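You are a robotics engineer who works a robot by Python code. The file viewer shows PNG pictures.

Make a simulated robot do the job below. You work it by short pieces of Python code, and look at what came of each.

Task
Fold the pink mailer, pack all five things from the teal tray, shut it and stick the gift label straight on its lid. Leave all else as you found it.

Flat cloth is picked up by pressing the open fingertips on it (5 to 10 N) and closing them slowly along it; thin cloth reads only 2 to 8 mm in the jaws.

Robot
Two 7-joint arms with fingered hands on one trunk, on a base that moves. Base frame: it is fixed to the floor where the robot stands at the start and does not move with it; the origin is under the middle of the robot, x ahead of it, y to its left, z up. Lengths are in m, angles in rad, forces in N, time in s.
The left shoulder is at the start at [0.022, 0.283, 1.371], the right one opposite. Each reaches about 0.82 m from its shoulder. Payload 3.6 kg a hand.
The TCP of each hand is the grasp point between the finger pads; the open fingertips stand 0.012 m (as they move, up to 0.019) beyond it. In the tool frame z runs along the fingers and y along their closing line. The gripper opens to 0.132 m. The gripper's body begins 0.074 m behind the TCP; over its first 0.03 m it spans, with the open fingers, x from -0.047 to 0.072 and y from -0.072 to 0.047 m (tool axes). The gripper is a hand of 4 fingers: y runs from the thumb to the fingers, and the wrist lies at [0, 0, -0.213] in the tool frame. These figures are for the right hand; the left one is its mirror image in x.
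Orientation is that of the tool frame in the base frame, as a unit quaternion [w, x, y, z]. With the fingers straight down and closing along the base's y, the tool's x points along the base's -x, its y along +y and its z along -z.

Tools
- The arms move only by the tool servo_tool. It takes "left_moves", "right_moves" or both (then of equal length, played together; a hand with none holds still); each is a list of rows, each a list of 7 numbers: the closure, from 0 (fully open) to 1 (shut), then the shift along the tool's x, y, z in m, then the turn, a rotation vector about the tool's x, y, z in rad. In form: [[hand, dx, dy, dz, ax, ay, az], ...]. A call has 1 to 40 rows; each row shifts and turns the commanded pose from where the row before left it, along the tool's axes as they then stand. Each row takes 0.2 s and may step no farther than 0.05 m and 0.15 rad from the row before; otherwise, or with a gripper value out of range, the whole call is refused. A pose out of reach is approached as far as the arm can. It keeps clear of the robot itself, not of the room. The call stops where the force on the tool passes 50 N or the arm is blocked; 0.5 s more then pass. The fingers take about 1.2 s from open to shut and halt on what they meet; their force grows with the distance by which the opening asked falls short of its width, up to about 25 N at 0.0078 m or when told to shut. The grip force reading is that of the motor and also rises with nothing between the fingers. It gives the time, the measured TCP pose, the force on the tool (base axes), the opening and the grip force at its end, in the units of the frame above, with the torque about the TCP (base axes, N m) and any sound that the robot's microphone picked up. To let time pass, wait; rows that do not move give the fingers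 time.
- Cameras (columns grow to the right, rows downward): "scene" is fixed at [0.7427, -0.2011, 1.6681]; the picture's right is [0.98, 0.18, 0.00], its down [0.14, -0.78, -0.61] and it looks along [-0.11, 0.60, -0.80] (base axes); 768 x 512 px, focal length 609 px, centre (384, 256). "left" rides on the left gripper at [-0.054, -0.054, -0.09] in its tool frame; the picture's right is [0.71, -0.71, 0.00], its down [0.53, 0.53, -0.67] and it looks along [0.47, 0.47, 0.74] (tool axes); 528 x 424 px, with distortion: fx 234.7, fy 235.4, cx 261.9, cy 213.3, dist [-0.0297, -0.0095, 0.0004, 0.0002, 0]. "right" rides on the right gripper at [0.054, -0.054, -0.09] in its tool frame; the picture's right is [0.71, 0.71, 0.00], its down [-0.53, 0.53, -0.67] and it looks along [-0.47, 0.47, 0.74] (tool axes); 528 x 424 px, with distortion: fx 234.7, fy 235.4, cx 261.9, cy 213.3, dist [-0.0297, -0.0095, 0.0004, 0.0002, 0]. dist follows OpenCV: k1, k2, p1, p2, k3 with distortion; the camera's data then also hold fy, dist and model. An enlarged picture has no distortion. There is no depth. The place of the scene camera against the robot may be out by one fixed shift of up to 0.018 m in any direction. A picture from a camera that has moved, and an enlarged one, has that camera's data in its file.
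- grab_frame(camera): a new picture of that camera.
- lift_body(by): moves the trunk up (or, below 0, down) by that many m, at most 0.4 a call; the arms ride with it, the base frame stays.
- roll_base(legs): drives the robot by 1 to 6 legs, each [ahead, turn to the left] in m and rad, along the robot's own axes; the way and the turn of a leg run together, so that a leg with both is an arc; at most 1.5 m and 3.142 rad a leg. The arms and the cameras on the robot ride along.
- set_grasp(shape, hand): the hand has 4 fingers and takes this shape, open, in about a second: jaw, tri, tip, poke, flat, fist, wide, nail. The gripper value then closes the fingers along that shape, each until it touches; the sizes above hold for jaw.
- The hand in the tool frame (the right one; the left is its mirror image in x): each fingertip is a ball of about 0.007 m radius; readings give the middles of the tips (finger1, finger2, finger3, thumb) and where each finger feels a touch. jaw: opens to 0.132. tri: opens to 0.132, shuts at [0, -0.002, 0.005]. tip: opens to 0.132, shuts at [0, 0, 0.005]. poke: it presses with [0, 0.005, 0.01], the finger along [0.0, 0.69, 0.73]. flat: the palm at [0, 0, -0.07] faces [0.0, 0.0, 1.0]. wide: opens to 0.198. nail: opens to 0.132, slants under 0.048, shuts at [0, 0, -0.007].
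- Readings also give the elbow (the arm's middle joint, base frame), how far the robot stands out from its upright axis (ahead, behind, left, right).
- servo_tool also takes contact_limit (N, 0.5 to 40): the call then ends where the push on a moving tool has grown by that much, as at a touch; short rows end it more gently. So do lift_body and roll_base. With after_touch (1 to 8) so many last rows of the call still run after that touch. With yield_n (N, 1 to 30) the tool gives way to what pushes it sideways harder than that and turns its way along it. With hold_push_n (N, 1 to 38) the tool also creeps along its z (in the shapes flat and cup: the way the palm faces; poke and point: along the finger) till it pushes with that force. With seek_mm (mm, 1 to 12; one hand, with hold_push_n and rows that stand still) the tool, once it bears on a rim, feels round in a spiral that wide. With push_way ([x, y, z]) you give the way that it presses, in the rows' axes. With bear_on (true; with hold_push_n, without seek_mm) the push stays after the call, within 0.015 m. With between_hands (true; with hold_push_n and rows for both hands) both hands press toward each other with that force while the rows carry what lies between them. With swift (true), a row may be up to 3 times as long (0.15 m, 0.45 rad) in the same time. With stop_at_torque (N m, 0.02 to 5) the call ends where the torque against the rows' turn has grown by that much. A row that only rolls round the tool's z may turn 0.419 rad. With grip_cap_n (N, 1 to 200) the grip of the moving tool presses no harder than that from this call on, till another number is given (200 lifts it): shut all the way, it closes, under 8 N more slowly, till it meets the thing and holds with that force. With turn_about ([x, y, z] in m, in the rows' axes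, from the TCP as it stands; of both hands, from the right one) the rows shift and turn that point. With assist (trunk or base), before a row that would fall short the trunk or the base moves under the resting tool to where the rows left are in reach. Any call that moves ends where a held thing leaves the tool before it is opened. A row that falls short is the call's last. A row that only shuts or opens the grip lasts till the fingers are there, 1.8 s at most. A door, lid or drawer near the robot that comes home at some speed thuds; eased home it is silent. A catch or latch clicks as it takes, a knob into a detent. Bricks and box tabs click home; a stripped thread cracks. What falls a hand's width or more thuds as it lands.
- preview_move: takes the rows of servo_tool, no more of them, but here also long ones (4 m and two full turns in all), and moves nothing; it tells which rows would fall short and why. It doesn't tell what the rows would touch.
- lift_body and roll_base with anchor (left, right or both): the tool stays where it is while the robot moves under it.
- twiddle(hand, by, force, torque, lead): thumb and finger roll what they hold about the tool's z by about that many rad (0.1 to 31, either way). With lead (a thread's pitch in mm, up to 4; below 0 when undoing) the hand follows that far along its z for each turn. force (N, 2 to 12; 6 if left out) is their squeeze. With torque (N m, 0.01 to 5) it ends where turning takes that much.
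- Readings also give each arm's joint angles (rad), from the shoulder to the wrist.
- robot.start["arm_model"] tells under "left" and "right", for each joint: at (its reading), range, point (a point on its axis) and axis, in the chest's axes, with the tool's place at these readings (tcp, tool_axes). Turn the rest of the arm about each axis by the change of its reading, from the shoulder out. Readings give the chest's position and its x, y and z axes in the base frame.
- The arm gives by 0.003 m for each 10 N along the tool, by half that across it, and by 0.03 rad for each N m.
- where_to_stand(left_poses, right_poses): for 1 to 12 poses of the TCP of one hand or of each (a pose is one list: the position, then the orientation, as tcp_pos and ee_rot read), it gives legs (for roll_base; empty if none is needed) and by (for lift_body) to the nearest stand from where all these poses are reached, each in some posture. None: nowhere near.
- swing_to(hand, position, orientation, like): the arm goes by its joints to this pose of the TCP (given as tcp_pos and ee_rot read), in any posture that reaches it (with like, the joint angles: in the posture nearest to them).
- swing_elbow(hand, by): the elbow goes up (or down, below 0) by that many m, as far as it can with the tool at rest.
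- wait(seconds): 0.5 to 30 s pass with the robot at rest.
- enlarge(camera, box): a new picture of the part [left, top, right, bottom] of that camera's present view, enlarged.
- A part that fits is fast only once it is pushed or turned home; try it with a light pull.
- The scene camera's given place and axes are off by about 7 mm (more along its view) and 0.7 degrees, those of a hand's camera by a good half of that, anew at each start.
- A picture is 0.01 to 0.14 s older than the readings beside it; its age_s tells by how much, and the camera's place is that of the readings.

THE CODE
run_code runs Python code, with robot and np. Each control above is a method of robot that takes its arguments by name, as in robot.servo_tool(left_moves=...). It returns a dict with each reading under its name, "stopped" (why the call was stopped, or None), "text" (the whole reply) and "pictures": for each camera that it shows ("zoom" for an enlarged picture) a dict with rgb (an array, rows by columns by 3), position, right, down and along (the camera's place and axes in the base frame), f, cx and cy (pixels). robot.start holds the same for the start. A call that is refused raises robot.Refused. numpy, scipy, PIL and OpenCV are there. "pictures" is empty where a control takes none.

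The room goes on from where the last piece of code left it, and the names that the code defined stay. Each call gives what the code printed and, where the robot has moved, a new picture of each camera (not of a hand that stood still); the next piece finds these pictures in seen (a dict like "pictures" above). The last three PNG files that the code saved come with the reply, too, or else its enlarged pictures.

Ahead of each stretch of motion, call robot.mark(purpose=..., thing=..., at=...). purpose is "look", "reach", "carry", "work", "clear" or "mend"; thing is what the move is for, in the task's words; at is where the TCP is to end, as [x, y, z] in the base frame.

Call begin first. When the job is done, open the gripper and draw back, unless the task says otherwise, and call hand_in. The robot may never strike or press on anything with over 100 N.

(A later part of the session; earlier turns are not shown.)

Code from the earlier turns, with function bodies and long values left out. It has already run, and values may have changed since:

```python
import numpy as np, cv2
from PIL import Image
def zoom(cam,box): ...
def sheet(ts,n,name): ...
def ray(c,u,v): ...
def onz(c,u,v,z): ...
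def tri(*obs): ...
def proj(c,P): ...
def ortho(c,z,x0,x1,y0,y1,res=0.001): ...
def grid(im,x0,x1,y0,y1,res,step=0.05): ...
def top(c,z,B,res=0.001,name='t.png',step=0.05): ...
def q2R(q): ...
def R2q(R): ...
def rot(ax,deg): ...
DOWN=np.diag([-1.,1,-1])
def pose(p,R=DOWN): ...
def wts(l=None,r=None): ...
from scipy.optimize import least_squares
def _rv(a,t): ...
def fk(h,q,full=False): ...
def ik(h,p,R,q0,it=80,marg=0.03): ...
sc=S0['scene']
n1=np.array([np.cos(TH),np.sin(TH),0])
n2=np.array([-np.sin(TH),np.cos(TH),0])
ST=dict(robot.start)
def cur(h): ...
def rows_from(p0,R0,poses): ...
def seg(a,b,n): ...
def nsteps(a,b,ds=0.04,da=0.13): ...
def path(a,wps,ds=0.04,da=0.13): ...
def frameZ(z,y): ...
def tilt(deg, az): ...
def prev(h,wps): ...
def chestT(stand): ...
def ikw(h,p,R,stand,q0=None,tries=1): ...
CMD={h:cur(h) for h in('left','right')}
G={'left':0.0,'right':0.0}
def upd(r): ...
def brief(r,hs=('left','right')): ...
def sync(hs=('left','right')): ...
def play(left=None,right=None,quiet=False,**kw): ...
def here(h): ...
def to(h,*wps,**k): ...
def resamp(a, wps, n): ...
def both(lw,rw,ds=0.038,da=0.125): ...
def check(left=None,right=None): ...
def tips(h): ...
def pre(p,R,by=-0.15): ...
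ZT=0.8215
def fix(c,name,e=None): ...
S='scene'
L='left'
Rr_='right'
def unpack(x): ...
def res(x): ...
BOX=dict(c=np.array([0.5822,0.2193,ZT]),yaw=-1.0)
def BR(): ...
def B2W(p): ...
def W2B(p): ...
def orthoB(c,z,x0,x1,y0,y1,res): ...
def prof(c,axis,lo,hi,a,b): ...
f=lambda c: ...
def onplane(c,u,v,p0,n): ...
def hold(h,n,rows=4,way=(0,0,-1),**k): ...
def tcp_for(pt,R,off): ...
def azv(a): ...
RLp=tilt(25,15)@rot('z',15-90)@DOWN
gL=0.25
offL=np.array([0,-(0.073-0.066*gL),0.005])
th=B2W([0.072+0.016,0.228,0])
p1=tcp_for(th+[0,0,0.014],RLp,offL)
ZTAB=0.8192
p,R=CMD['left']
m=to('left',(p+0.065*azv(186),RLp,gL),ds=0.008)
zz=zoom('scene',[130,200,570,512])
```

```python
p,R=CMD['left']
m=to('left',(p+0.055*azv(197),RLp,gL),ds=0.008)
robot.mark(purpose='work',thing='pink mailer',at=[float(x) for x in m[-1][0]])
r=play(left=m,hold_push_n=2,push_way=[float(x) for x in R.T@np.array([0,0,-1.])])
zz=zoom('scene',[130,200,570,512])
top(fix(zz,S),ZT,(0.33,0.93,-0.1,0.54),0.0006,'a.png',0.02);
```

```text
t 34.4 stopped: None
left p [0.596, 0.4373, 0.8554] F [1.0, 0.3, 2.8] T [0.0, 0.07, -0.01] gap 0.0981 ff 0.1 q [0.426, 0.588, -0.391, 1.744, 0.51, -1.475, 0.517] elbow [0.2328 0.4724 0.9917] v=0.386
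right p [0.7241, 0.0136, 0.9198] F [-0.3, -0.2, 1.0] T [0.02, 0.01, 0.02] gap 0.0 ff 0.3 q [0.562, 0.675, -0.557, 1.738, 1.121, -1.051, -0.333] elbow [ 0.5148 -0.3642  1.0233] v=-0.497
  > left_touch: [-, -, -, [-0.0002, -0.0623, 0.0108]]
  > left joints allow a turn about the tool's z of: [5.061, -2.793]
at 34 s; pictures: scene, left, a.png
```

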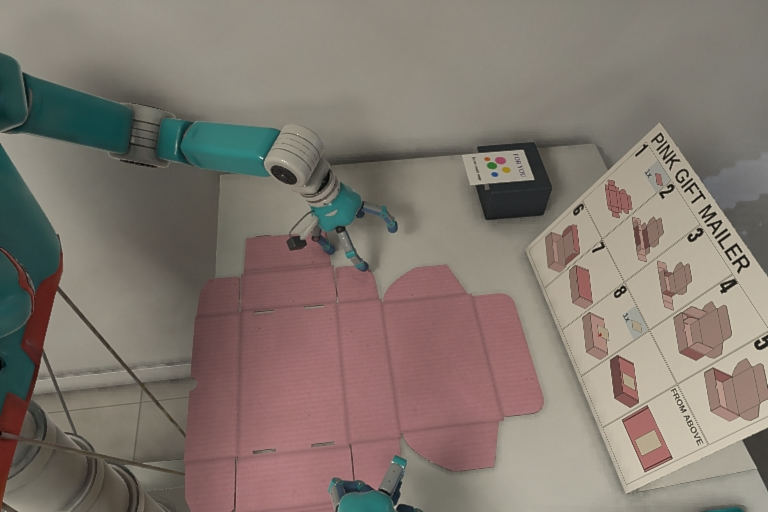

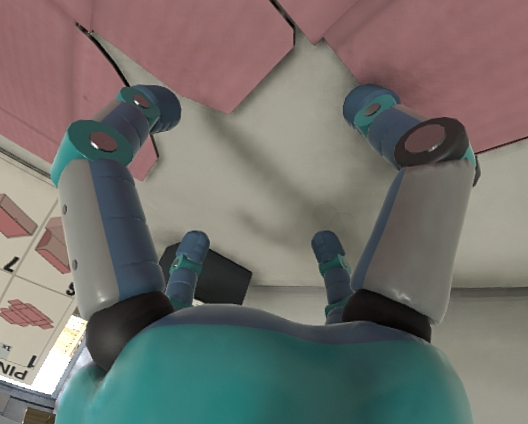

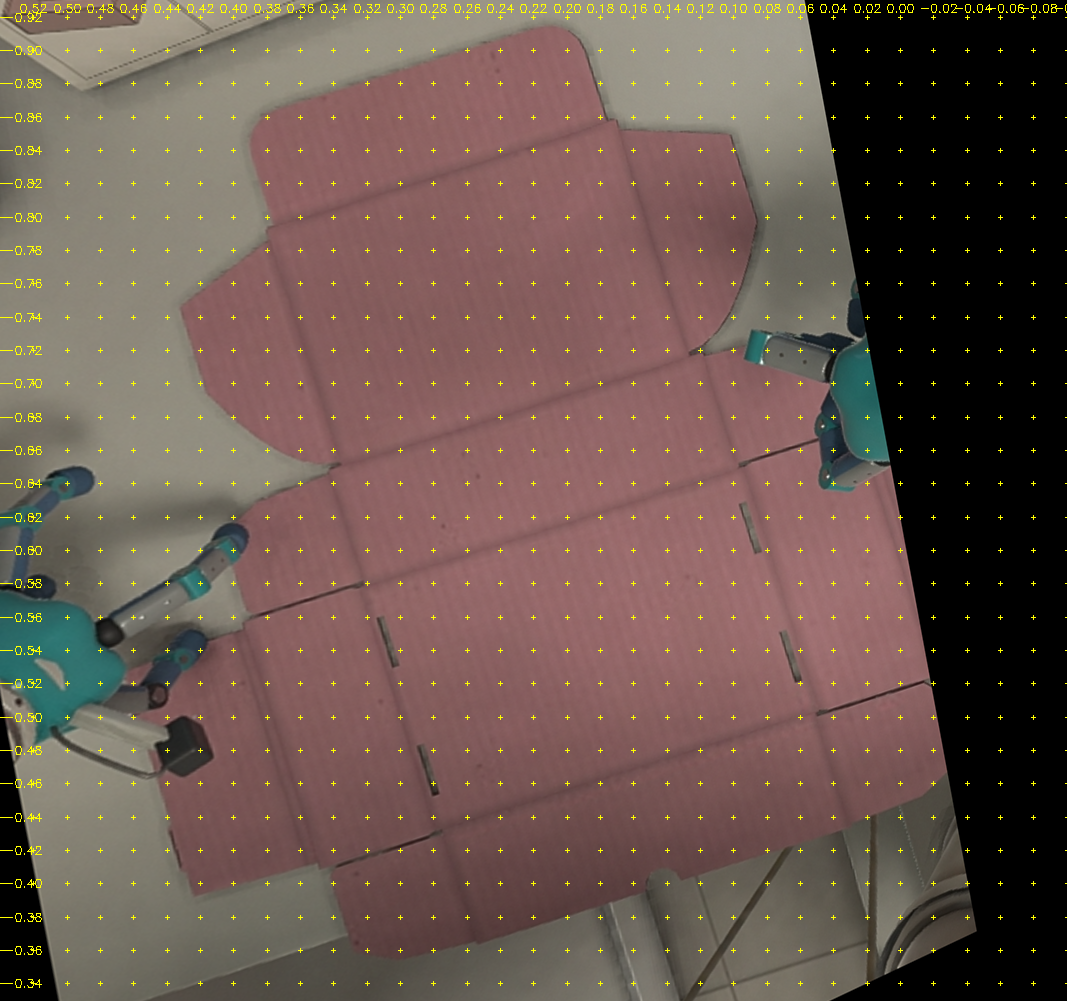

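```python
SL={'A':(-0.0404,0.114),'B':(0.0404,0.114),'C':(-0.0404,-0.114),'D':(0.0404,-0.114)}
def fitbox(pairs,setit=True):
    Bp=np.array([b[:2] for b,w in pairs],float);W=np.array([w[:2] for b,w in pairs],float)
    b0,w0=Bp.mean(0),W.mean(0);b=Bp-b0;w=W-w0
    a=np.arctan2((b[:,0]*w[:,1]-b[:,1]*w[:,0]).sum(),(b*w).sum());R2=np.array([[np.cos(a),-np.sin(a)],[np.sin(a),np.cos(a)]])
    c=w0-R2@b0;print('box',c,np.degrees(a),'res',np.abs(Bp@R2.T+c-W).max(),'u,v',c@n1[:2],c@n2[:2])
    if setit: BOX.update(c=np.r_[c,ZT],yaw=float(np.degrees(a)))
def o2w(px,py,B=(0.33,0.93,-0.1,0.54),res=0.0006): return np.array([B[1]-py*res,B[3]-px*res,ZT])
fitbox([(SL['A'],o2w(428,770)),(SL['B'],o2w(388,641)),(SL['C'],o2w(790,657)),(SL['D'],o2w(750,528))])
print('table edge in box frame',W2B(onz(fix(sc,S),204,510,ZTAB)),W2B(onz(fix(sc,S),219,180,ZTAB)))
def bz(a): return BOX['yaw']+a
def scoopR(t,a,roll=0):
    # thumb lowest, pointing toward box azimuth a, tilted t from straight down
    return tilt(t,bz(a))@rot('z',bz(a)-90+roll)@DOWN
def jawtip(g,k):
    r=0.073-0.066*g;return np.array({'t':[0,-r,0.005],'2':[0,r,0.005],'+x':[r,0,0.005],'-x':[-r,0,0.005]}[k])
sync();p,R=CMD['left']
gL=0.35;RLs=scoopR(45,-40)
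thin=B2W([-0.134,-0.095,-0.0135]);thout=B2W([-0.166,-0.08,-0.0135])
pin=tcp_for(thin,RLs,jawtip(gL,'t'));pout=tcp_for(thout,RLs,jawtip(gL,'t'))
mL=to('left',(p+[0.004,0,0.03],R,0.25),(B2W([-0.06,0.05,0.08]),scoopR(38,-28),gL),(pout+[0,0,0.045],RLs,gL),(pout,RLs,gL))
mL2=path(mL[-1],[(pin,RLs,gL)],ds=0.012)
check(left=mL+mL2)
def stand():
    c=ST['chest position'];ax=np.array(ST['chest axes']);return (c[0],c[1],np.degrees(np.arctan2(ax[0][1],ax[0][0])),c[2])
def simarm(h,m,every=3):
    q=ST[h+'_joint angles'];out=[]
    for i,(p,R,g) in enumerate(m):
        q,e,el=ikw(h,p,R,stand(),q)
        if i%every==0 or i==len(m)-1: print(i,np.round(q,2),'e%.4f'%e,'elbow u%.3f v%.3f z%.3f'%(el@n1,el@n2,el[2]))
simarm('left',mL+mL2)
```

```text
box [0.5406 0.1866] 17.32383806225696 res 0.00025860922781356654 u,v 0.5714203137173336 0.023382580507381498
table edge in box frame [-0.1179 -0.1823 -0.0023] [-0.1238  0.4221 -0.0023]
PREVIEW: left hand would fall short: row 12, 13 (row 12: the arm would meet the robot's body; short by 0.011 m and 0.017 rad; another posture of the arm reaches the last pose; with assist the robot looks for a place from which the rows are in reach)
0 [ 0.46  0.6  -0.37  1.78  0.54 -1.55  0.52] e0.0000 elbow u0.369 v0.389 z0.999
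3 [ 0.3   0.59 -0.48  2.14  0.44 -1.56  0.57] e0.0000 elbow u0.322 v0.389 z0.973
6 [ 0.19  0.54 -0.69  2.39  0.24 -1.56  0.58] e0.0000 elbow u0.287 v0.375 z0.952
9 [ 0.16  0.39 -0.97  2.42 -0.02 -1.55  0.58] e0.0000 elbow u0.273 v0.330 z0.929
12 [ 0.16  0.21 -1.22  2.29 -0.23 -1.49  0.6 ] e0.0000 elbow u0.265 v0.272 z0.914
15 [ 0.15  0.25 -1.22  2.15 -0.24 -1.32  0.64] e0.0000 elbow u0.261 v0.282 z0.915
17 [ 0.19  0.21 -1.19  2.1  -0.19 -1.31  0.63] e0.0000 elbow u0.277 v0.272 z0.917
at 34 s; pictures: scene
```

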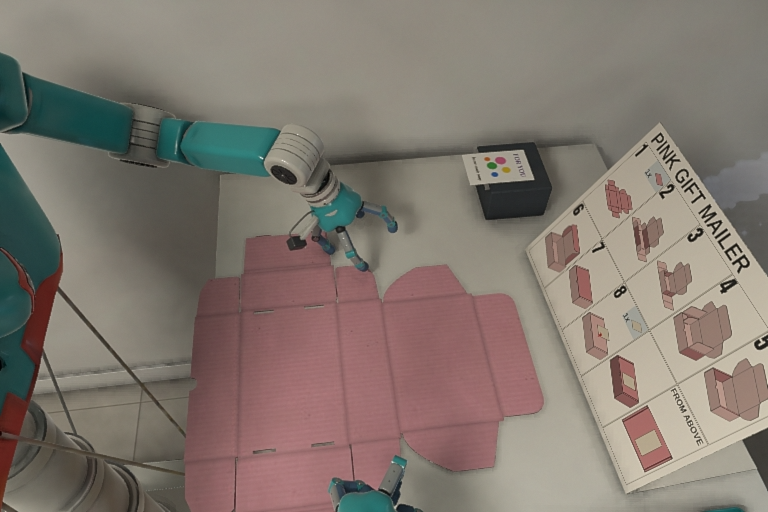

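```python
for t,a in((42,-50),(40,-58),(45,-60)):
    RLs=scoopR(t,a)
    thout=B2W([-0.164,-0.075,-0.0135])
    pin=tcp_for(thin,RLs,jawtip(gL,'t'));pout=tcp_for(thout,RLs,jawtip(gL,'t'))
    mL=to('left',(p+[0.004,0,0.03],R,0.25),(B2W([-0.06,0.05,0.07]),scoopR(36,a*0.7),gL),(pout+[0,0,0.035],RLs,gL),(pout,RLs,gL))
    mL2=path(mL[-1],[(pin,RLs,gL)],ds=0.012); mL3=path(mL2[-1],[(pin+[0,0,0.07],RLs,gL)],ds=0.012)
    print(t,a,len(mL));check(left=mL+mL2+mL3)
    print([W2B(pin+RLs@jawtip(gL,k)) for k in('t','+x','-x','2')])
```

```text
42 -50 14
PREVIEW: every row is in reach
[array([-0.134 , -0.095 , -0.0135]), array([-0.0719, -0.0913,  0.0199]), array([-0.1484, -0.1555,  0.0199]), array([-0.0863, -0.1518,  0.0533])]
40 -58 14
PREVIEW: every row is in reach
[array([-0.134 , -0.095 , -0.0135]), array([-0.0714, -0.101 ,  0.0186]), array([-0.1561, -0.1539,  0.0186]), array([-0.0935, -0.1598,  0.0507])]
45 -60 14
PREVIEW: every row is in reach
[array([-0.134 , -0.095 , -0.0135]), array([-0.0731, -0.1006,  0.0218]), array([-0.1596, -0.1505,  0.0218]), array([-0.0987, -0.1561,  0.0571])]
at 34 s; pictures: scene
```

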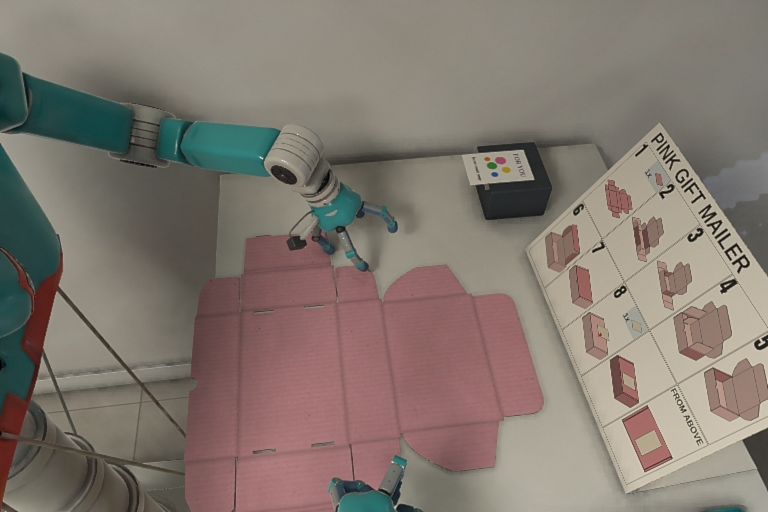

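```python
t,a=44,-52
RLs=scoopR(t,a)
pin=tcp_for(thin,RLs,jawtip(gL,'t'));pout=tcp_for(thout,RLs,jawtip(gL,'t'))
mL=to('left',(p+[0.004,0,0.03],R,0.25),(B2W([-0.06,0.05,0.07]),scoopR(36,a*0.7),gL),(pout+[0,0,0.035],RLs,gL))
mL+=path(mL[-1],[(pout,RLs,gL)],ds=0.018)
mL2=path(mL[-1],[(pin,RLs,gL)],ds=0.012); mL3=path(mL2[-1],[(pin+[0,0,0.05],RLs,gL)],ds=0.01)
if check(left=mL+mL2+mL3):
    robot.mark(purpose='reach',thing='pink mailer front wall',at=[float(x) for x in pin])
    r=play(left=mL)
    if not r['stopped']:
        r=play(left=mL2,contact_limit=5)
        print(W2B(tips('left')))
        a=zoom('left',[230,20,480,230])
```

```text
PREVIEW: every row is in reach
t 37.9 stopped: None
left p [0.4333, 0.048, 0.8474] F [-0.6, -0.1, 0.6] T [0.0, -0.02, -0.02] gap 0.0857 ff 0.1 q [0.14, 0.307, -1.162, 2.208, -0.052, -1.246, 0.405] elbow [0.1603 0.362  0.9201] v=0.301
right p [0.7239, 0.0137, 0.9199] F [0.4, -0.2, -0.2] T [0.0, -0.01, 0.01] gap 0.0 ff 0.0 q [0.562, 0.675, -0.557, 1.738, 1.121, -1.051, -0.333] elbow [ 0.5148 -0.3642  1.0233] v=-0.497
  > left joints allow a turn about the tool's z of: [4.014, -1.571]
t 39.7 stopped: None
left p [0.4693, 0.0356, 0.8462] F [-0.1, 0.3, -0.3] T [0.0, 0.04, 0.0] gap 0.0857 ff 0.0 q [0.223, 0.243, -1.126, 2.105, 0.009, -1.236, 0.405] elbow [0.1926 0.3524 0.9227] v=0.282
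right p [0.724, 0.0136, 0.9199] F [-0.8, 1.0, -0.5] T [-0.04, 0.01, 0.01] gap 0.0 ff 0.0 q [0.564, 0.675, -0.557, 1.738, 1.121, -1.052, -0.332] elbow [ 0.5148 -0.3642  1.0233] v=-0.497
  > left joints allow a turn about the tool's z of: [4.014, -1.396]
[[-0.1494 -0.1559  0.0208]
 [-0.0897 -0.1536  0.0551]
 [-0.0719 -0.0952  0.0214]
 [-0.1334 -0.0969 -0.014 ]]
at 40 s; pictures: scene, left, 111_zoom.png
```

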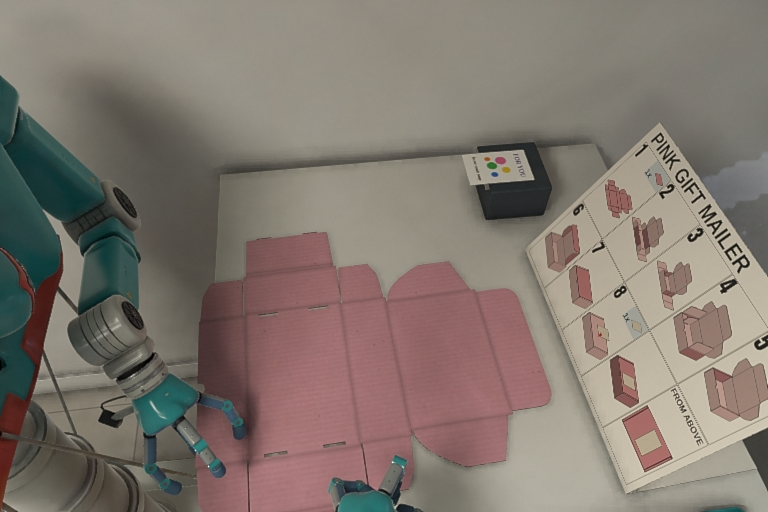

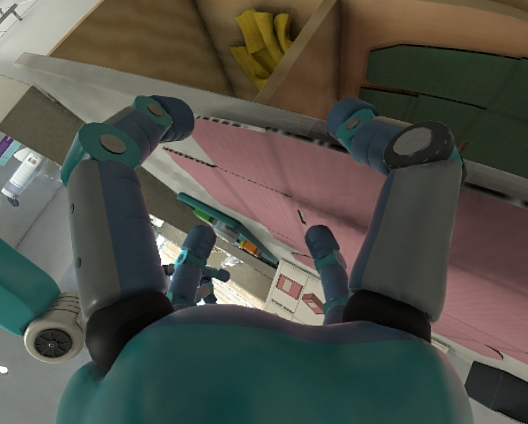

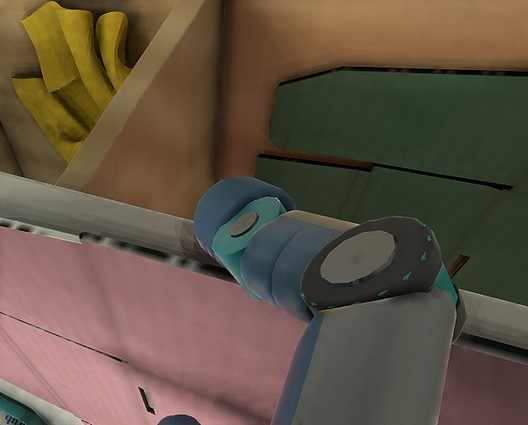

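```python
def camtool(c,h):
    p,R=cur(h);d=dict(c);d['position']=R.T@(c['position']-p)
    for k in('right','down','along'): d[k]=R.T@c[k]
    return d
gl=robot.grab_frame(camera='left')['pictures']['left']; CLT=camtool(fix(gl,L),'left')
gr=robot.grab_frame(camera='right')['pictures']['right']; CRT=camtool(fix(gr,Rr_),'right')
print(CLT['position'],CRT['position'])
X=np.array([1.,0,0]);Y=np.array([0,1.,0])
for g,pp,dd in((0,(404,146),(401,88)),(0.25,(422,139),(367,111)),(0.35,(412,142),(350,124)),(0.45,(404,146),(341,132))):
    P=onplane(CLT,*pp,[-0.008,0,0],X);D=onplane(CLT,*dd,[-0.0068,0,0],X);T=jawtip(g,'t')
    print(g,P[1:],D[1:],T[1:],'len',np.linalg.norm(P[1:]-[-0.035,-0.08]).round(4),np.linalg.norm(P[1:]-D[1:]).round(4),np.linalg.norm(T[1:]-D[1:]).round(4))
print('poke thumb',onplane(CRT,212,204,[0.008,0,0],X),onplane(CRT,251,187,[0.0068,0,0],X))
print('poke f1',onplane(CRT,398,142,[0,-0.008,0],Y),onplane(CRT,313,160,[0,-0.0068,0],Y))
p,R=cur('left')
for nm,q_ in(('PIP',onplane(CLT,412,142,[-0.008,0,0],X)),('DIP',onplane(CLT,350,124,[-0.0068,0,0],X))):
    q_[0]=0;print(nm,W2B(p+R@q_))
zz=zoom('scene',[190,280,400,480])
z_=zoom('scene',[80,380,260,512])
```

```text
[-0.0517 -0.0521 -0.0957] [ 0.0522 -0.0514 -0.0913]
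0 [-0.059  -0.0407] [-0.0703 -0.0136] [-0.073  0.005] len 0.046 0.0294 0.0188
0.25 [-0.0628 -0.0423] [-0.0588 -0.0116] [-0.0565  0.005 ] len 0.0468 0.031 0.0167
0.35 [-0.0609 -0.0412] [-0.0521 -0.0113] [-0.0499  0.005 ] len 0.0467 0.0311 0.0165
0.45 [-0.059  -0.0407] [-0.0481 -0.0119] [-0.0433  0.005 ] len 0.046 0.0309 0.0175
poke thumb [ 0.008  -0.0287 -0.0348] [ 0.0068 -0.0118 -0.008 ]
poke f1 [ 0.0587 -0.008  -0.0353] [ 0.0352 -0.0068 -0.0138]
PIP [-0.1576 -0.066   0.0116]
DIP [-0.1408 -0.0873 -0.0036]
at 40 s; pictures: 115_zoom.png, 116_zoom.png
```

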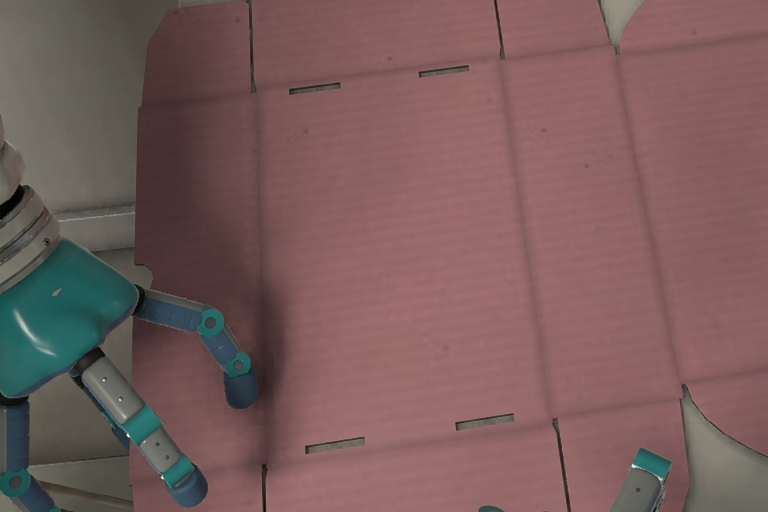

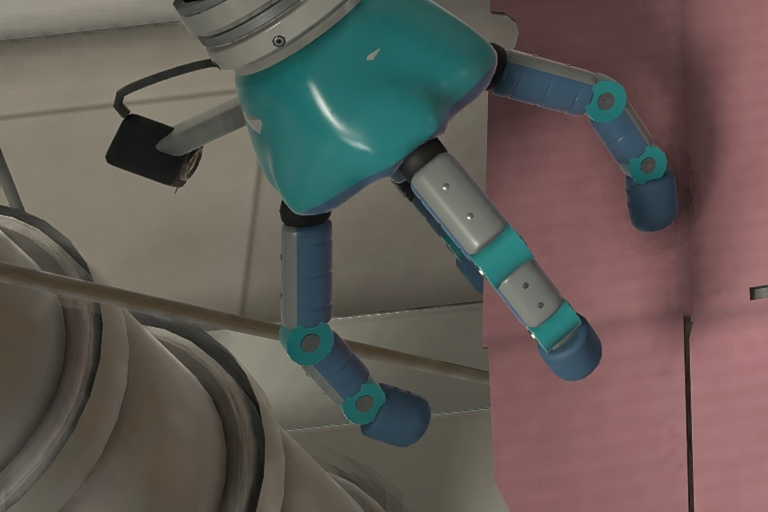

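```python
p,R=cur('left');c=camtool(fix(z_,S),'left')
sg=np.sign(c['position'][1])
for nm,u,v,o in(('base',305,215,0),('PIP',310,343,.008),('DIP',363,404,.0068),('end',429,428,0),('capc',400,417,0),('pad',412,391,0),('back',398,446,0),('base3',497,68,0),('PIP3',606,101,.008),('DIP3',648,164,.0068),('end3',654,230,0),('capc3',652,204,0),('cam',150,150,-0.054*sg)):
    print(nm,onplane(c,u,v,[0,sg*o,0],Y))
print(ST['left_fingertips'])
cz=fix(zz,S)
old=dict(BOX)
fitbox([(SL['A'],onz(cz,315,89,ZT)),(SL['B'],onz(cz,444,71,ZT)),(SL['C'],onz(cz,335,445,ZT)),(SL['D'],onz(cz,485,422,ZT))])
print('table edge',W2B(onz(fix(sc,S),204,510,ZTAB)),W2B(onz(fix(sc,S),219,180,ZTAB)))
print(W2B(tips('left')))
```

```text
base [-0.036  -0.     -0.0721]
PIP [-0.0581  0.008  -0.0394]
DIP [-0.0574  0.0068 -0.011 ]
end [-0.0468  0.      0.0135]
capc [-0.0515  0.      0.0037]
pad [-0.0438  0.     -0.0007]
back [-0.0573  0.      0.0111]
base3 [ 0.0382  0.     -0.0709]
PIP3 [ 0.0594  0.008  -0.0396]
DIP3 [ 0.0583  0.0068 -0.0113]
end3 [0.0476 0.     0.0118]
capc3 [0.0522 0.     0.0038]
cam [-0.0609 -0.054  -0.1076]
[[-0.049, -0.0001, 0.0051], [-0.0005, 0.0488, 0.0052], [0.0494, 0.0001, 0.005], [-0.0001, -0.0507, 0.0046]]
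box [0.5536 0.1858] 19.682073993775813 res 0.00043125911314956245 u,v 0.5835998828591213 0.01889279743592385
table edge [-0.1372 -0.1721 -0.0023] [-0.1182  0.432  -0.0023]
[[-0.1676 -0.1445  0.0208]
 [-0.1079 -0.1447  0.0551]
 [-0.0877 -0.0871  0.0214]
 [-0.1492 -0.0862 -0.014 ]]
at 40 s; pictures: none, as the robot has not moved
```

```python
sync();p,R=CMD['left']
for t,a in((64,-55),(62,-60),(58,-58),(66,-66)):
    R2=scoopR(t,a)
    f_=lambda b:tcp_for(B2W(b),R2,jawtip(gL,'t'))
    m=to('left',(f_([-0.1465,-0.086,-0.016]),R2,gL),da=0.08)
    m+=path(m[-1],[(f_([-0.146,-0.086,0.01]),R2,gL),(f_([-0.136,-0.092,0.03]),R2,gL),(f_([-0.133,-0.092,0.06]),R2,gL)],ds=0.01)
    print(t,a,len(m));check(left=m)
```

```text
64 -55 15
PREVIEW: every row is in reach
62 -60 15
PREVIEW: every row is in reach
58 -58 14
PREVIEW: every row is in reach
66 -66 16
PREVIEW: every row is in reach
at 40 s; pictures: scene
```

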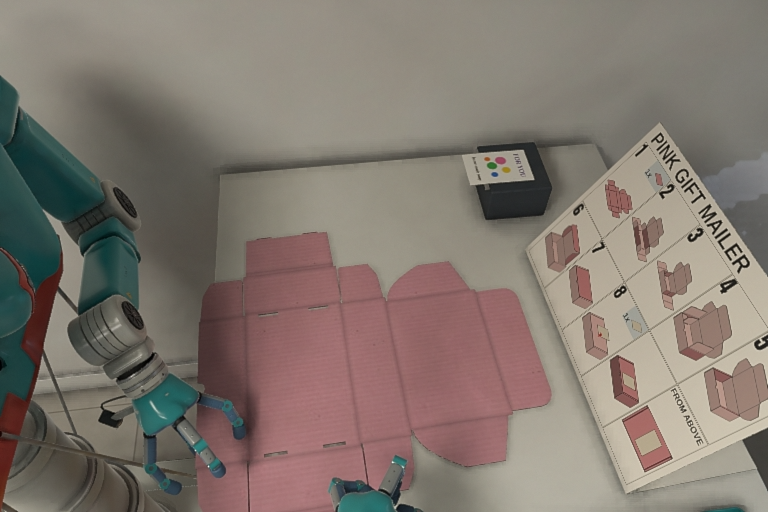

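```python
for t,a in((72,-48),(70,-52),(66,-54)):
    R2=scoopR(t,a)
    f_=lambda b:tcp_for(B2W(b),R2,jawtip(gL,'t'))
    m=to('left',(f_([-0.1465,-0.086,-0.016]),R2,gL),da=0.09)
    m+=path(m[-1],[(f_([-0.146,-0.086,0.009]),R2,gL),(f_([-0.138,-0.092,0.022]),R2,gL),(f_([-0.135,-0.092,0.045]),R2,gL)],ds=0.007)
    if check(left=m):
        RL2=R2;print('go',t,a)
        robot.mark(purpose='work',thing='pink mailer front wall',at=[float(x) for x in m[-1][0]])
        r=play(left=m);print(W2B(tips('left')));break
a=zoom('left',[230,20,480,230]);b=robot.grab_frame(camera='right')['pictures']['right']
Image.fromarray(a['rgb']).save('a.png');Image.fromarray(b['rgb']).save('b.png')
```

```text
PREVIEW: every row is in reach
go 72 -48
t 43.7 stopped: None
left p [0.4675, 0.0494, 0.9159] F [0.7, -0.8, -0.7] T [-0.01, -0.06, 0.02] gap 0.086 ff 0.0 q [-0.028, 0.339, -1.105, 2.229, -0.412, -0.75, 0.538] elbow [0.1065 0.3582 0.9179] v=0.312
right p [0.7238, 0.0136, 0.9198] F [0.4, 0.1, 0.2] T [0.0, 0.0, 0.01] gap 0.0 ff 0.1 q [0.562, 0.675, -0.557, 1.738, 1.121, -1.051, -0.333] elbow [ 0.5148 -0.3642  1.0233] v=-0.497
  > left_touch: [-, -, -, [0.0018, -0.0452, -0.0021]]
  > left joints allow a turn about the tool's z of: [5.236, -1.92]
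[[-0.1602 -0.1357  0.093 ]
 [-0.1135 -0.1147  0.1391]
 [-0.087  -0.07    0.0926]
 [-0.1351 -0.0911  0.0448]]
at 44 s; pictures: scene, left, a.png, b.png
```

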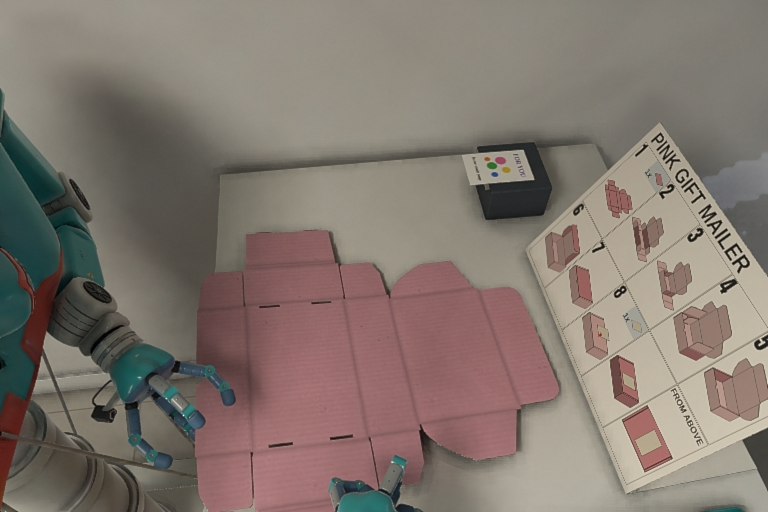

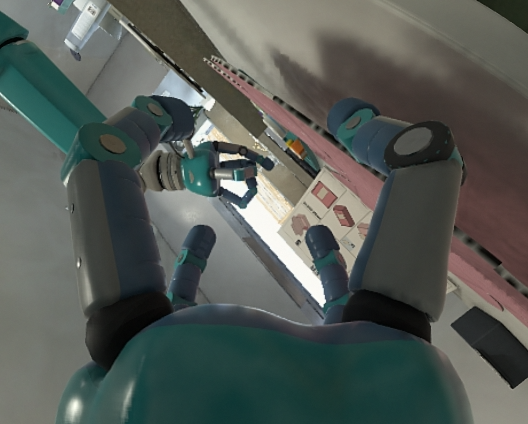

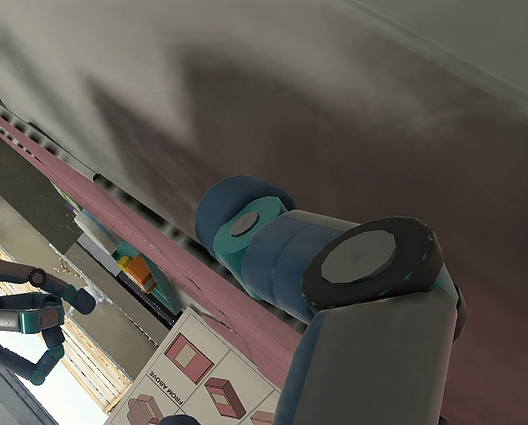

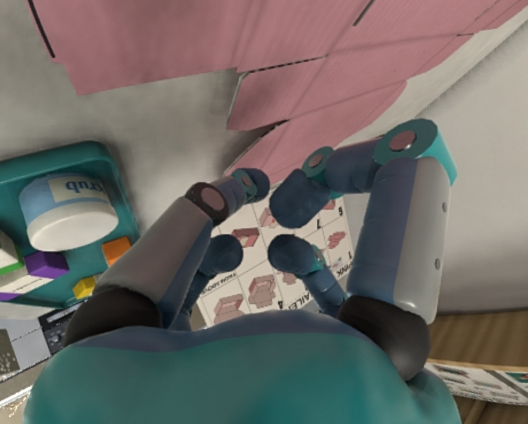

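```python
def mir(P,s): return [(x,s*y) for x,y in P]
PAN={'base':(None,None,None,[(-.0765,-.1202),(.0765,-.1202),(.0765,.1202),(-.0765,.1202)]),
'front':('base',(-.0765,0,0),(0,1,0),[(-.0765,-.117),(-.1485,-.117),(-.1485,.117),(-.0765,.117)]),
'back':('base',(.0765,0,0),(0,-1,0),[(.0765,-.117),(.1487,-.117),(.1487,.117),(.0765,.117)]),
'lid':('back',(.1487,0,0),(0,-1,0),[(.1487,-.109),(.298,-.109),(.298,.109),(.1487,.109)]),
'tuck':('lid',(.2972,0,0),(0,-1,0),[(.2972,-.104),(.346,-.104),(.359,-.099),(.364,-.086),(.364,.086),(.359,.099),(.346,.104),(.2972,.104)])}
for s,n in((1,'L'),(-1,'R')):
    ear=[(.079,.117),(.079,.184),(.083,.189),(.131,.189),(.1438,.164),(.147,.117)]
    PAN['fe'+n]=('front',(0,s*.117,0),(s,0,0),mir([(-x,y) for x,y in ear],s))
    PAN['be'+n]=('back',(0,s*.117,0),(s,0,0),mir(ear,s))
    PAN['fl'+n]=('lid',(0,s*.109,0),(s,0,0),mir([(.1529,.109),(.1569,.1232),(.1681,.1396),(.1862,.1538),(.2155,.1735),(.270,.1735),(.291,.109)],s))
    PAN['o'+n]=('base',(0,s*.1202,0),(s,0,0),mir([(-.0775,.1202),(-.0775,.1934),(.0775,.1934),(.0775,.1202)],s))
    PAN['b'+n]=('o'+n,(0,s*.1934,0),(s,0,0),mir([(-.073,.1934),(-.073,.2),(.073,.2),(.073,.1934)],s))
    PAN['i'+n]=('b'+n,(0,s*.2,0),(s,0,0),mir([(-.073,.2),(-.07,.2707),(.07,.2707),(.073,.2)],s))
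M=dict(x=BOX['c'][0],y=BOX['c'][1],z=ZT,yaw=BOX['yaw'],pitch=0.,roll=0.,**{k:0. for k in PAN if k!='base'})
def panT(k,m):
    if k=='base': return rot('z',m['yaw'])@rot('y',m['pitch'])@rot('x',m['roll']),np.array([m['x'],m['y'],m['z']])
    par,h,ax,_=PAN[k];R,t=panT(par,m);h=np.array(h,float);Ri=_rv(np.array(ax,float),np.radians(m[k]))
    return R@Ri,t+R@(h-Ri@h)
def mp(k,xy,m=None,dz=0.):
    R,t=panT(k,M if m is None else m);return R@np.array([xy[0],xy[1],dz])+t
def overlay(c,name,m=None,sc_=1,only=None,fn='a.png',extra=None):
    m=M if m is None else m;cc=fix(c,name);im=cv2.resize(c['rgb'],None,fx=sc_,fy=sc_,interpolation=cv2.INTER_CUBIC) if sc_!=1 else c['rgb'].copy()
    for k in PAN:
        if only and k not in only: continue
        P=np.array([mp(k,q,m) for q in PAN[k][3]]);P=np.r_[P,P[:1]]
        D=np.concatenate([np.linspace(P[i],P[i+1],14) for i in range(len(P)-1)])
        Q=D-cc['position'];ok=(Q@cc['along'])>0.5*np.linalg.norm(Q,axis=1);uv=proj(cc,D)*sc_
        for i in range(len(D)-1):
            if ok[i] and ok[i+1] and i%2==0: cv2.line(im,tuple(int(round(x)) for x in uv[i]),tuple(int(round(x)) for x in uv[i+1]),(255,255,0),1)
    if extra is not None:
        for uv in proj(cc,extra)*sc_: cv2.circle(im,(int(uv[0]),int(uv[1])),3,(0,255,0),-1)
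    Image.fromarray(im).save(fn)
def fitM(obs,free,pri=None,setit=True,extra=None):
    # obs: (camera dict, camera name, u, v, panel, flat xy)
    cs=[fix(o[0],o[1]) for o in obs];x0=np.array([M[k] for k in free],float);sc0=np.array([0.01 if k in 'xyz' else 5. for k in free])
    def rs(x):
        m=dict(M);m.update(zip(free,x));o=[]
        for c,ob in zip(cs,obs):
            P=mp(ob[4],ob[5],m);o+=list((proj(c,P)[0]-ob[2:4])/c['f']*np.linalg.norm(P-c['position'])*1000)
        o+=list((x-x0)/sc0*0.02)
        for k,(v,s) in (pri or {}).items(): o.append((m[k]-v)/s)
        if extra: o+=list(extra(m))
        return np.array(o)
    so=least_squares(rs,x0,x_scale=sc0,loss='soft_l1',f_scale=1.5)
    print({k:round(float(v),4 if k in 'xyz' else 1) for k,v in zip(free,so.x)},'res mm',np.round(so.fun[:2*len(obs)],1))
    if setit: M.update(zip(free,so.x)); BOX.update(c=np.array([M['x'],M['y'],ZT]),yaw=M['yaw'])
a=zoom('scene',[190,220,580,512]);b=zoom('right',[20,0,440,200]);c=zoom('right',[190,40,350,190])
```

```text
at 44 s; pictures: 127_zoom.png, 128_zoom.png, 129_zoom.png
```

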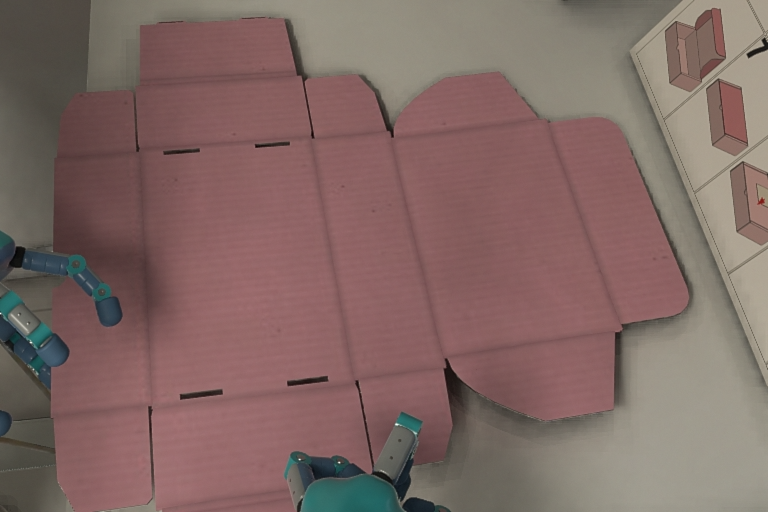

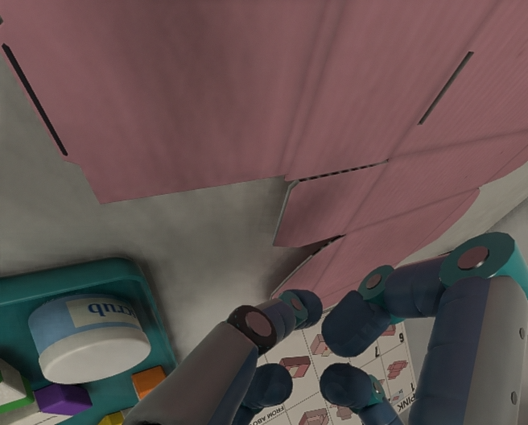

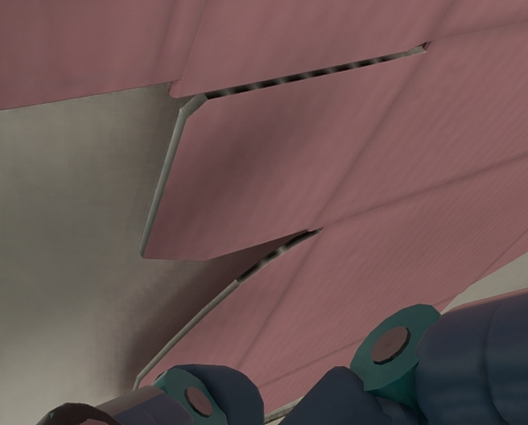

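```python
obs=[(a,S,182,152,'base',SL['A']),(a,S,272,145,'base',SL['B']),(a,S,201,395,'base',SL['C']),(a,S,308,381,'base',SL['D']),
(b,Rr_,446,88,'base',SL['D']),(a,S,546,420,'flR',(.2155,-.1735)),(a,S,613,410,'flR',(.270,-.1735)),(a,S,622,331,'lid',(.298,-.109)),(a,S,550,121,'lid',(.298,.109)),
(a,S,455,78,'flL',(.2155,.1735)),(a,S,500,72,'flL',(.27,.1735)),(c,Rr_,139,386,'flR',(.2155,-.1735)),(c,Rr_,143,258,'beR',(.131,-.189)),(a,S,446,461,'beR',(.131,-.189)),
(c,Rr_,320,232,'lid',(.1529,-.109)),(a,S,449,359,'lid',(.1529,-.109)),(b,Rr_,101,204,'iR',(.07,-.2707)),(c,Rr_,170,96,'oR',(.0775,-.1934)),(a,S,141,26,'iL',(-.07,.2707)),(a,S,286,18,'iL',(.07,.2707)),(a,S,52,417,'front',(-.1485,-.117)),(a,S,56,157,'front',(-.1485,.117))]
fitM(obs,['x','y','z','yaw','pitch','roll','back','lid','front','oR','oL'],extra=lambda m:[(mp('flL',(.27,.1735),m)[2]-ZT)/0.002])
for k,q in(('flR',(.2155,-.1735)),('flR',(.27,-.1735)),('flR',(.1862,-.1538)),('beR',(.131,-.189)),('iR',(.07,-.27)),('iR',(-.07,-.27)),('iL',(-.07,.27)),('oL',(-.0775,.16)),('lid',(.298,-.109)),('front',(-.14,-.09))): print(k,q,mp(k,q),'h',round(mp(k,q)[2]-ZT,4))
```

```text
{'x': 0.5633, 'y': 0.1845, 'z': 0.8513, 'yaw': 20.3, 'pitch': 6.8, 'roll': -3.1, 'back': 2.0, 'lid': 2.5, 'front': 1.6, 'oR': 0.1, 'oL': 0.4} res mm [ 0.5  0.4  1.2  0.5 -0.2  0.  -0.6  0.9 -3.1  3.1  0.5  2.7  1.5  1.6  0.2 -0.6 -2.6 -0.9 -7.9  0.1  1.3 -0.2 -0.  -1.7  0.2 -0.1 -2.6  0.3  0.9
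  0.5 -1.  -1.3  0.1 -0.5  1.9  0.4  1.2 -0.4 -1.   0.3 -0.9 -0.8 -0.   0.7]
flR (0.2155, -0.1735) [0.8257 0.0974 0.8429] h 0.0214
flR (0.27, -0.1735) [0.8767 0.1165 0.8408] h 0.0193
flR (0.1862, -0.1538) [0.7914 0.1055 0.843 ] h 0.0215
beR (0.131, -0.189) [0.7522 0.0533 0.8479] h 0.0264
iR (0.07, -0.27) [ 0.7238 -0.0435  0.8578] h 0.0363
iR (-0.07, -0.27) [ 0.5935 -0.0918  0.8744] h 0.0529
iL (-0.07, 0.27) [0.403  0.4127 0.846 ] h 0.0245
oL (-0.0775, 0.16) [0.4348 0.3073 0.8521] h 0.0306
lid (0.298, -0.109) [0.8801 0.1866 0.8362] h 0.0147
front (-0.14, -0.09) [0.4649 0.0523 0.8745] h 0.053
at 44 s; pictures: none, as the robot has not moved
```

```python
from matplotlib.path import Path as MPath
```

```text
Traceback (most recent call last):
  File "code40", line 2, in <module>
    from matplotlib.path import Path as MPath
ModuleNotFoundError: No module named 'matplotlib'
at 44 s; pictures: none, as the robot has not moved
```

```python
JR=[0.007,0.03,0.043,0.05,0.0565,0.073,0.105]
JP=[(0.036,-0.033),(0.051,-0.036),(0.057,-0.039),(0.059,-0.0395),(0.061,-0.041),(0.059,-0.040),(0.068,-0.048)]
JD=[(0.019,-0.009),(0.041,-0.0095),(0.053,-0.011),(0.058,-0.011),(0.062,-0.0115),(0.069,-0.013),(0.091,-0.031)]
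def fing(r,z=None):
    P=[np.interp(r,JR,[p[i] for p in JP]) for i in(0,1)];D=[np.interp(r,JR,[p[i] for p in JD]) for i in(0,1)]
    if z is None: z=0.005 if r<=0.073 else np.interp(r,[0.073,0.095,0.105],[0.005,-0.0075,-0.019])
    return [(0.037,-0.072),tuple(P),tuple(D),(r+0.001,z-0.0005)]
DIRS={'+x':(1,0),'2':(0,1),'-x':(-1,0),'t':(0,-1)}
_hc={}
def handS(h,shape,g):
    key=(h,shape,round(g,2))
    if key in _hc: return _hc[key]
    r=0.073-0.066*g
    if shape=='jaw': F={k:fing(r) for k in DIRS}
    elif shape=='wide': F={k:fing(0.105-0.098*g) for k in DIRS}
    elif shape=='tip': F={'2':fing(r),'t':fing(r),'+x':fing(0.095),'-x':fing(0.095)}
    elif shape=='poke':
        F={k:[(0.037,-0.072),(0.059,-0.038),(0.036,-0.018),(0.019,-0.025)] for k in DIRS};F['t']=[(0.037,-0.072),(0.029,-0.034),(0.012,-0.009),(-0.0015,0.0045)]
    C=[];Rr=[];N=[]
    for k,J in F.items():
        d=DIRS[k];J=np.array([(d[0]*a,d[1]*a,b) for a,b in J])
        for i,(n,rad) in enumerate(((5,0.0095),(4,0.0085),(3,0.0082))):
            for t in np.arange(n+(i==2))/n: C.append(J[i]+(J[i+1]-J[i])*t);Rr.append(rad);N.append(k+'_'+'pmd'[i])
        C+=[np.array([d[0]*0.028,d[1]*0.028,-0.092])];Rr+=[0.021];N+=['body']
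    for z,rad in((-0.108,0.038),(-0.135,0.038),(-0.16,0.04),(-0.19,0.046),(-0.213,0.056)): C.append(np.array([0,0,z]));Rr.append(rad);N.append('body' if z>-0.15 else 'wrist')
    sx=1 if h=='right' else -1
    C+=[np.array([sx*0.059,-0.059,-0.104]),np.array([sx*0.04,-0.04,-0.112]),np.array([sx*0.055,-0.055,-0.127])];Rr+=[0.017,0.01,0.006];N+=['cam']*3
    _hc[key]=(np.array(C),np.array(Rr),N);return _hc[key]
def pdist(P,poly):
    poly=np.array(poly);a=poly;b=np.roll(poly,-1,0);xy=P[:,None,:2];ab=b-a
    t=np.clip(((xy-a)*ab).sum(2)/(ab*ab).sum(1),0,1);d=np.linalg.norm(xy-(a+t[...,None]*ab),axis=2).min(1)
    cr=(ab[:,0]*(xy[...,1]-a[:,1])-ab[:,1]*(xy[...,0]-a[:,0]));ins=(cr>=0).all(1)|(cr<=0).all(1);d[ins]=0
    return np.hypot(d,P[:,2]+0.0012)-0.0012
OBST=[('jar',np.array([0.834,-0.043,0.84]),0.04)]
def clear(h,shape,pose,m=None,lim=0.01,skip=(),ret=False):
    m=M if m is None else m;C,Rr,N=handS(h,shape,pose[2]);W=pose[0]+C@pose[1].T;out={}
    def add(k,d):
        for i in np.where(d<lim)[0]:
            key=(N[i],k)
            if N[i] in skip or key in skip: continue
            out[key]=min(out.get(key,1),d[i])
    for k in PAN:
        R,t=panT(k,m);add(k,pdist((W-t)@R,PAN[k][3])-Rr)
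    du=np.maximum(0.452-W@n1,0);add('table',np.hypot(du,np.maximum(W[:,2]-ZTAB,0))-Rr)
    add('wall',0.475-W@n2-Rr)
    for k,c,rad in OBST: add(k,np.linalg.norm(W-c,axis=1)-rad-Rr)
    return out
def fmt(o): return ' '.join('%s/%s:%.0f'%(a,b,d*1000) for (a,b),d in sorted(o.items(),key=lambda x:x[1]))
def handgap(pl,sl,pr,sr):
    C,R1,N1=handS('left',sl,pl[2]);D,R2,N2=handS('right',sr,pr[2])
    d=np.linalg.norm((pl[0]+C@pl[1].T)[:,None]-(pr[0]+D@pr[1].T)[None],axis=2)-R1[:,None]-R2[None];i,j=np.unravel_index(d.argmin(),d.shape);return round(d.min(),3),N1[i],N2[j]
POKE=np.array([0,0.002,0.0045])
def reach(h,p,R):
    c,Rc=chestT(stand());q,e,el=ikw(h,p,R,stand());return 'q%s e%.4f elbow z%.3f v%.3f'%(np.round(q,2),e,el[2],el@n2)
for cxy in((0.21,-0.152),(0.2,-0.146)):
  for t,az,ro in((35,55,0),(35,55,15),(35,55,-15),(40,50,15),(40,50,-15),(35,65,-15),(35,65,15)):
    R=scoopR(t,az,ro);cp=mp('flR',cxy);cp[2]=ZTAB+0.0105
    pp=tcp_for(cp,R,POKE);pq=pp-0.04*azv(bz(az))
    print(cxy,t,az,ro,reach('right',pp,R));print('    in :',fmt(clear('right','poke',(pp,R,0),lim=0.007)));print('    out:',fmt(clear('right','poke',(pq,R,0),lim=0.007)))
```

```text
(0.21, -0.152) 35 55 0 q[ 0.96  0.24 -0.69  0.73  1.17 -0.94 -0.7 ] e0.0000 elbow z1.065 v-0.341
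    in : +x_d/flR:-4 +x_m/flR:0 t_d/flR:1 t_d/table:2 -x_d/flR:2 t_m/flR:3
    out: +x_m/beR:-3 +x_d/beR:1 t_d/table:2
(0.21, -0.152) 35 55 15 q[ 0.97  0.25 -0.74  0.73  1.21 -0.92 -0.96] e0.0000 elbow z1.068 v-0.343
    in : +x_d/flR:-2 +x_m/beR:-1 t_d/flR:0 t_d/table:2 +x_m/flR:3 -x_d/flR:3 t_m/flR:3 +x_p/beR:6
    out: +x_m/beR:-8 t_d/table:2 +x_d/beR:2 +x_p/beR:3 cam/iR:5
(0.21, -0.152) 35 55 -15 q[ 0.95  0.23 -0.65  0.74  1.13 -0.96 -0.45] e0.0000 elbow z1.061 v-0.339
    in : t_d/flR:0 +x_d/flR:2 t_d/table:2 -x_d/flR:2 t_m/flR:3 +x_m/flR:6
    out: t_d/table:2 +x_m/beR:5 +x_d/beR:5
(0.21, -0.152) 40 50 15 q[ 0.88  0.29 -0.72  0.87  1.14 -0.83 -0.83] e0.0000 elbow z1.048 v-0.360
    in : +x_m/beR:-4 +x_d/flR:-3 +x_m/flR:0 t_d/flR:2 t_d/table:2 +x_p/beR:3 -x_d/flR:3 t_m/flR:5 t_m/table:6
    out: +x_m/beR:-9 cam/iR:-9 +x_d/beR:-1 +x_p/beR:-1 t_d/table:2 t_m/table:6
(0.21, -0.152) 40 50 -15 q[ 0.86  0.25 -0.62  0.87  1.06 -0.88 -0.33] e0.0002 elbow z1.040 v-0.354
    in : +x_d/flR:1 t_d/flR:2 t_d/table:2 -x_d/flR:3 t_m/flR:4 +x_m/flR:5 t_m/table:6
    out: +x_d/beR:2 t_d/table:2 +x_m/beR:3 t_m/table:6
(0.21, -0.152) 35 65 -15 q[ 1.05  0.18 -0.63  0.48  1.31 -1.   -0.8 ] e0.0001 elbow z1.087 v-0.315
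    in : t_d/flR:0 -x_d/flR:1 +x_d/flR:1 t_d/table:2 t_m/flR:3 +x_m/flR:6
    out: t_d/table:2
(0.21, -0.152) 35 65 15 q[ 1.07  0.19 -0.71  0.46  1.39 -0.98 -1.33] e0.0001 elbow z1.091 v-0.315
    in : +x_m/beR:-1 t_d/flR:-0 t_m/flR:2 t_d/table:2 -x_d/flR:2 +x_d/flR:3 +x_p/beR:6
    out: +x_m/beR:0 t_d/table:2
(0.2, -0.146) 35 55 0 q[ 0.92  0.26 -0.71  0.83  1.13 -0.95 -0.63] e0.0000 elbow z1.056 v-0.349
    in : +x_d/flR:-3 -x_d/flR:-2 t_d/flR:1 t_d/table:2 +x_m/flR:3 +x_m/beR:3 t_m/flR:4 -x_m/flR:5
    out: +x_d/beR:-7 +x_m/beR:-4 t_d/table:2
(0.2, -0.146) 35 55 15 q[ 0.94  0.27 -0.75  0.83  1.17 -0.93 -0.88] e0.0000 elbow z1.060 v-0.352
    in : +x_m/beR:-5 +x_d/flR:-0 t_d/flR:0 -x_d/flR:2 t_d/table:2 t_m/flR:3 +x_d/beR:5 +x_p/beR:6 +x_m/flR:6 -x_m/flR:7
    out: +x_m/beR:-8 +x_d/beR:-5 +x_p/beR:2 t_d/table:2 cam/iR:2
(0.2, -0.146) 35 55 -15 q[ 0.91  0.25 -0.66  0.83  1.09 -0.97 -0.38] e0.0000 elbow z1.053 v-0.347
    in : -x_d/flR:-0 t_d/flR:0 +x_d/flR:2 t_d/table:2 t_m/flR:3 +x_m/flR:6
    out: +x_d/beR:-1 t_d/table:2 +x_m/beR:3
(0.2, -0.146) 40 50 15 q[ 0.86  0.3  -0.73  0.94  1.1  -0.84 -0.77] e0.0001 elbow z1.042 v-0.367
    in : +x_m/beR:-7 +x_d/flR:-2 cam/iR:0 -x_d/flR:1 t_d/flR:2 t_d/table:2 +x_p/beR:2 +x_m/flR:5 +x_d/beR:5 t_m/flR:5 t_m/table:6 cam/bR:6 -x_m/flR:7
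    out: cam/iR:-10 +x_m/beR:-9 +x_d/beR:-6 +x_p/beR:-2 t_d/table:2 t_m/table:6
(0.2, -0.146) 40 50 -15 q[ 0.82  0.27 -0.63  0.95  1.02 -0.89 -0.27] e0.0001 elbow z1.033 v-0.360
    in : +x_d/flR:1 t_d/flR:2 t_d/table:2 -x_d/flR:3 t_m/flR:4 +x_m/flR:5 t_m/table:6
    out: +x_d/beR:-2 t_d/table:2 +x_m/beR:2 t_m/table:6
(0.2, -0.146) 35 65 -15 q[ 0.99  0.22 -0.66  0.64  1.27 -1.01 -0.7 ] e0.0002 elbow z1.072 v-0.331
    in : -x_d/flR:-4 t_d/flR:1 +x_d/flR:1 t_d/table:2 t_m/flR:4 -x_m/flR:4 +x_m/flR:7
    out: +x_d/beR:2 t_d/table:2 +x_m/beR:3
(0.2, -0.146) 35 65 15 q[ 1.01  0.23 -0.73  0.62  1.34 -0.99 -1.22] e0.0000 elbow z1.077 v-0.332
    in : +x_m/beR:-5 t_d/flR:0 t_d/table:2 -x_d/flR:2 t_m/flR:2 +x_d/flR:4 +x_p/beR:5 +x_d/beR:6 -x_m/flR:7
    out: +x_m/beR:-8 +x_d/beR:1 t_d/table:2 +x_p/beR:5
at 44 s; pictures: none, as the robot has not moved
```

```python
sync(('right',))
RS=scoopR(37,58,-18);cp=mp('flR',(0.211,-0.151));cp[2]=ZTAB+0.0105
pp=tcp_for(cp,RS,POKE);pq=pp-0.038*azv(bz(58))
m=to('right',(pq+[0,0,0.035],RS,0));m+=path(m[-1],[(pq,RS,0)],ds=0.012)
def scan(h,shape,m,mm=None,lim=0.006,skip=(),every=1):
    for i,ps in enumerate(m):
        if i%every and i!=len(m)-1: continue
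        o=clear(h,shape,ps,mm[i] if isinstance(mm,list) else mm,lim,skip)
        if o: print(i,fmt(o))
scan('right','poke',m)
if check(right=m):
    robot.mark(purpose='reach',thing='pink mailer lid',at=[float(x) for x in pp])
    r=play(right=m);print(tips('right')[3],cp-0.038*azv(bz(58)))
    a=zoom('right',[150,100,390,280]);overlay(a,Rr_,sc_=2,only=['flR','beR','lid','back'])
```

```text
5 t_d/table:2
PREVIEW: every row is in reach
t 45.4 stopped: None
left p [0.4673, 0.052, 0.9163] F [0.0, 0.4, -0.5] T [0.02, -0.03, 0.0] gap 0.085 ff 0.1 q [-0.03, 0.34, -1.103, 2.229, -0.412, -0.749, 0.539] elbow [0.1045 0.3604 0.9196] v=0.315
right p [0.8048, 0.0752, 0.8308] F [0.1, 0.0, 0.3] T [0.0, -0.03, 0.0] gap 0.0 ff 0.0 q [0.85, 0.34, -0.614, 0.916, 1.178, -1.002, -0.456] elbow [ 0.552  -0.2279  1.0418] v=-0.377
  > left_touch: [-, -, -, [0.0018, -0.0439, 0.0003]]
  > right joints allow a turn about the tool's z of: [3.665, -2.618]
[0.8053 0.0787 0.8269] [0.8059 0.0796 0.8297]
at 45 s; pictures: scene, right, a.png
```

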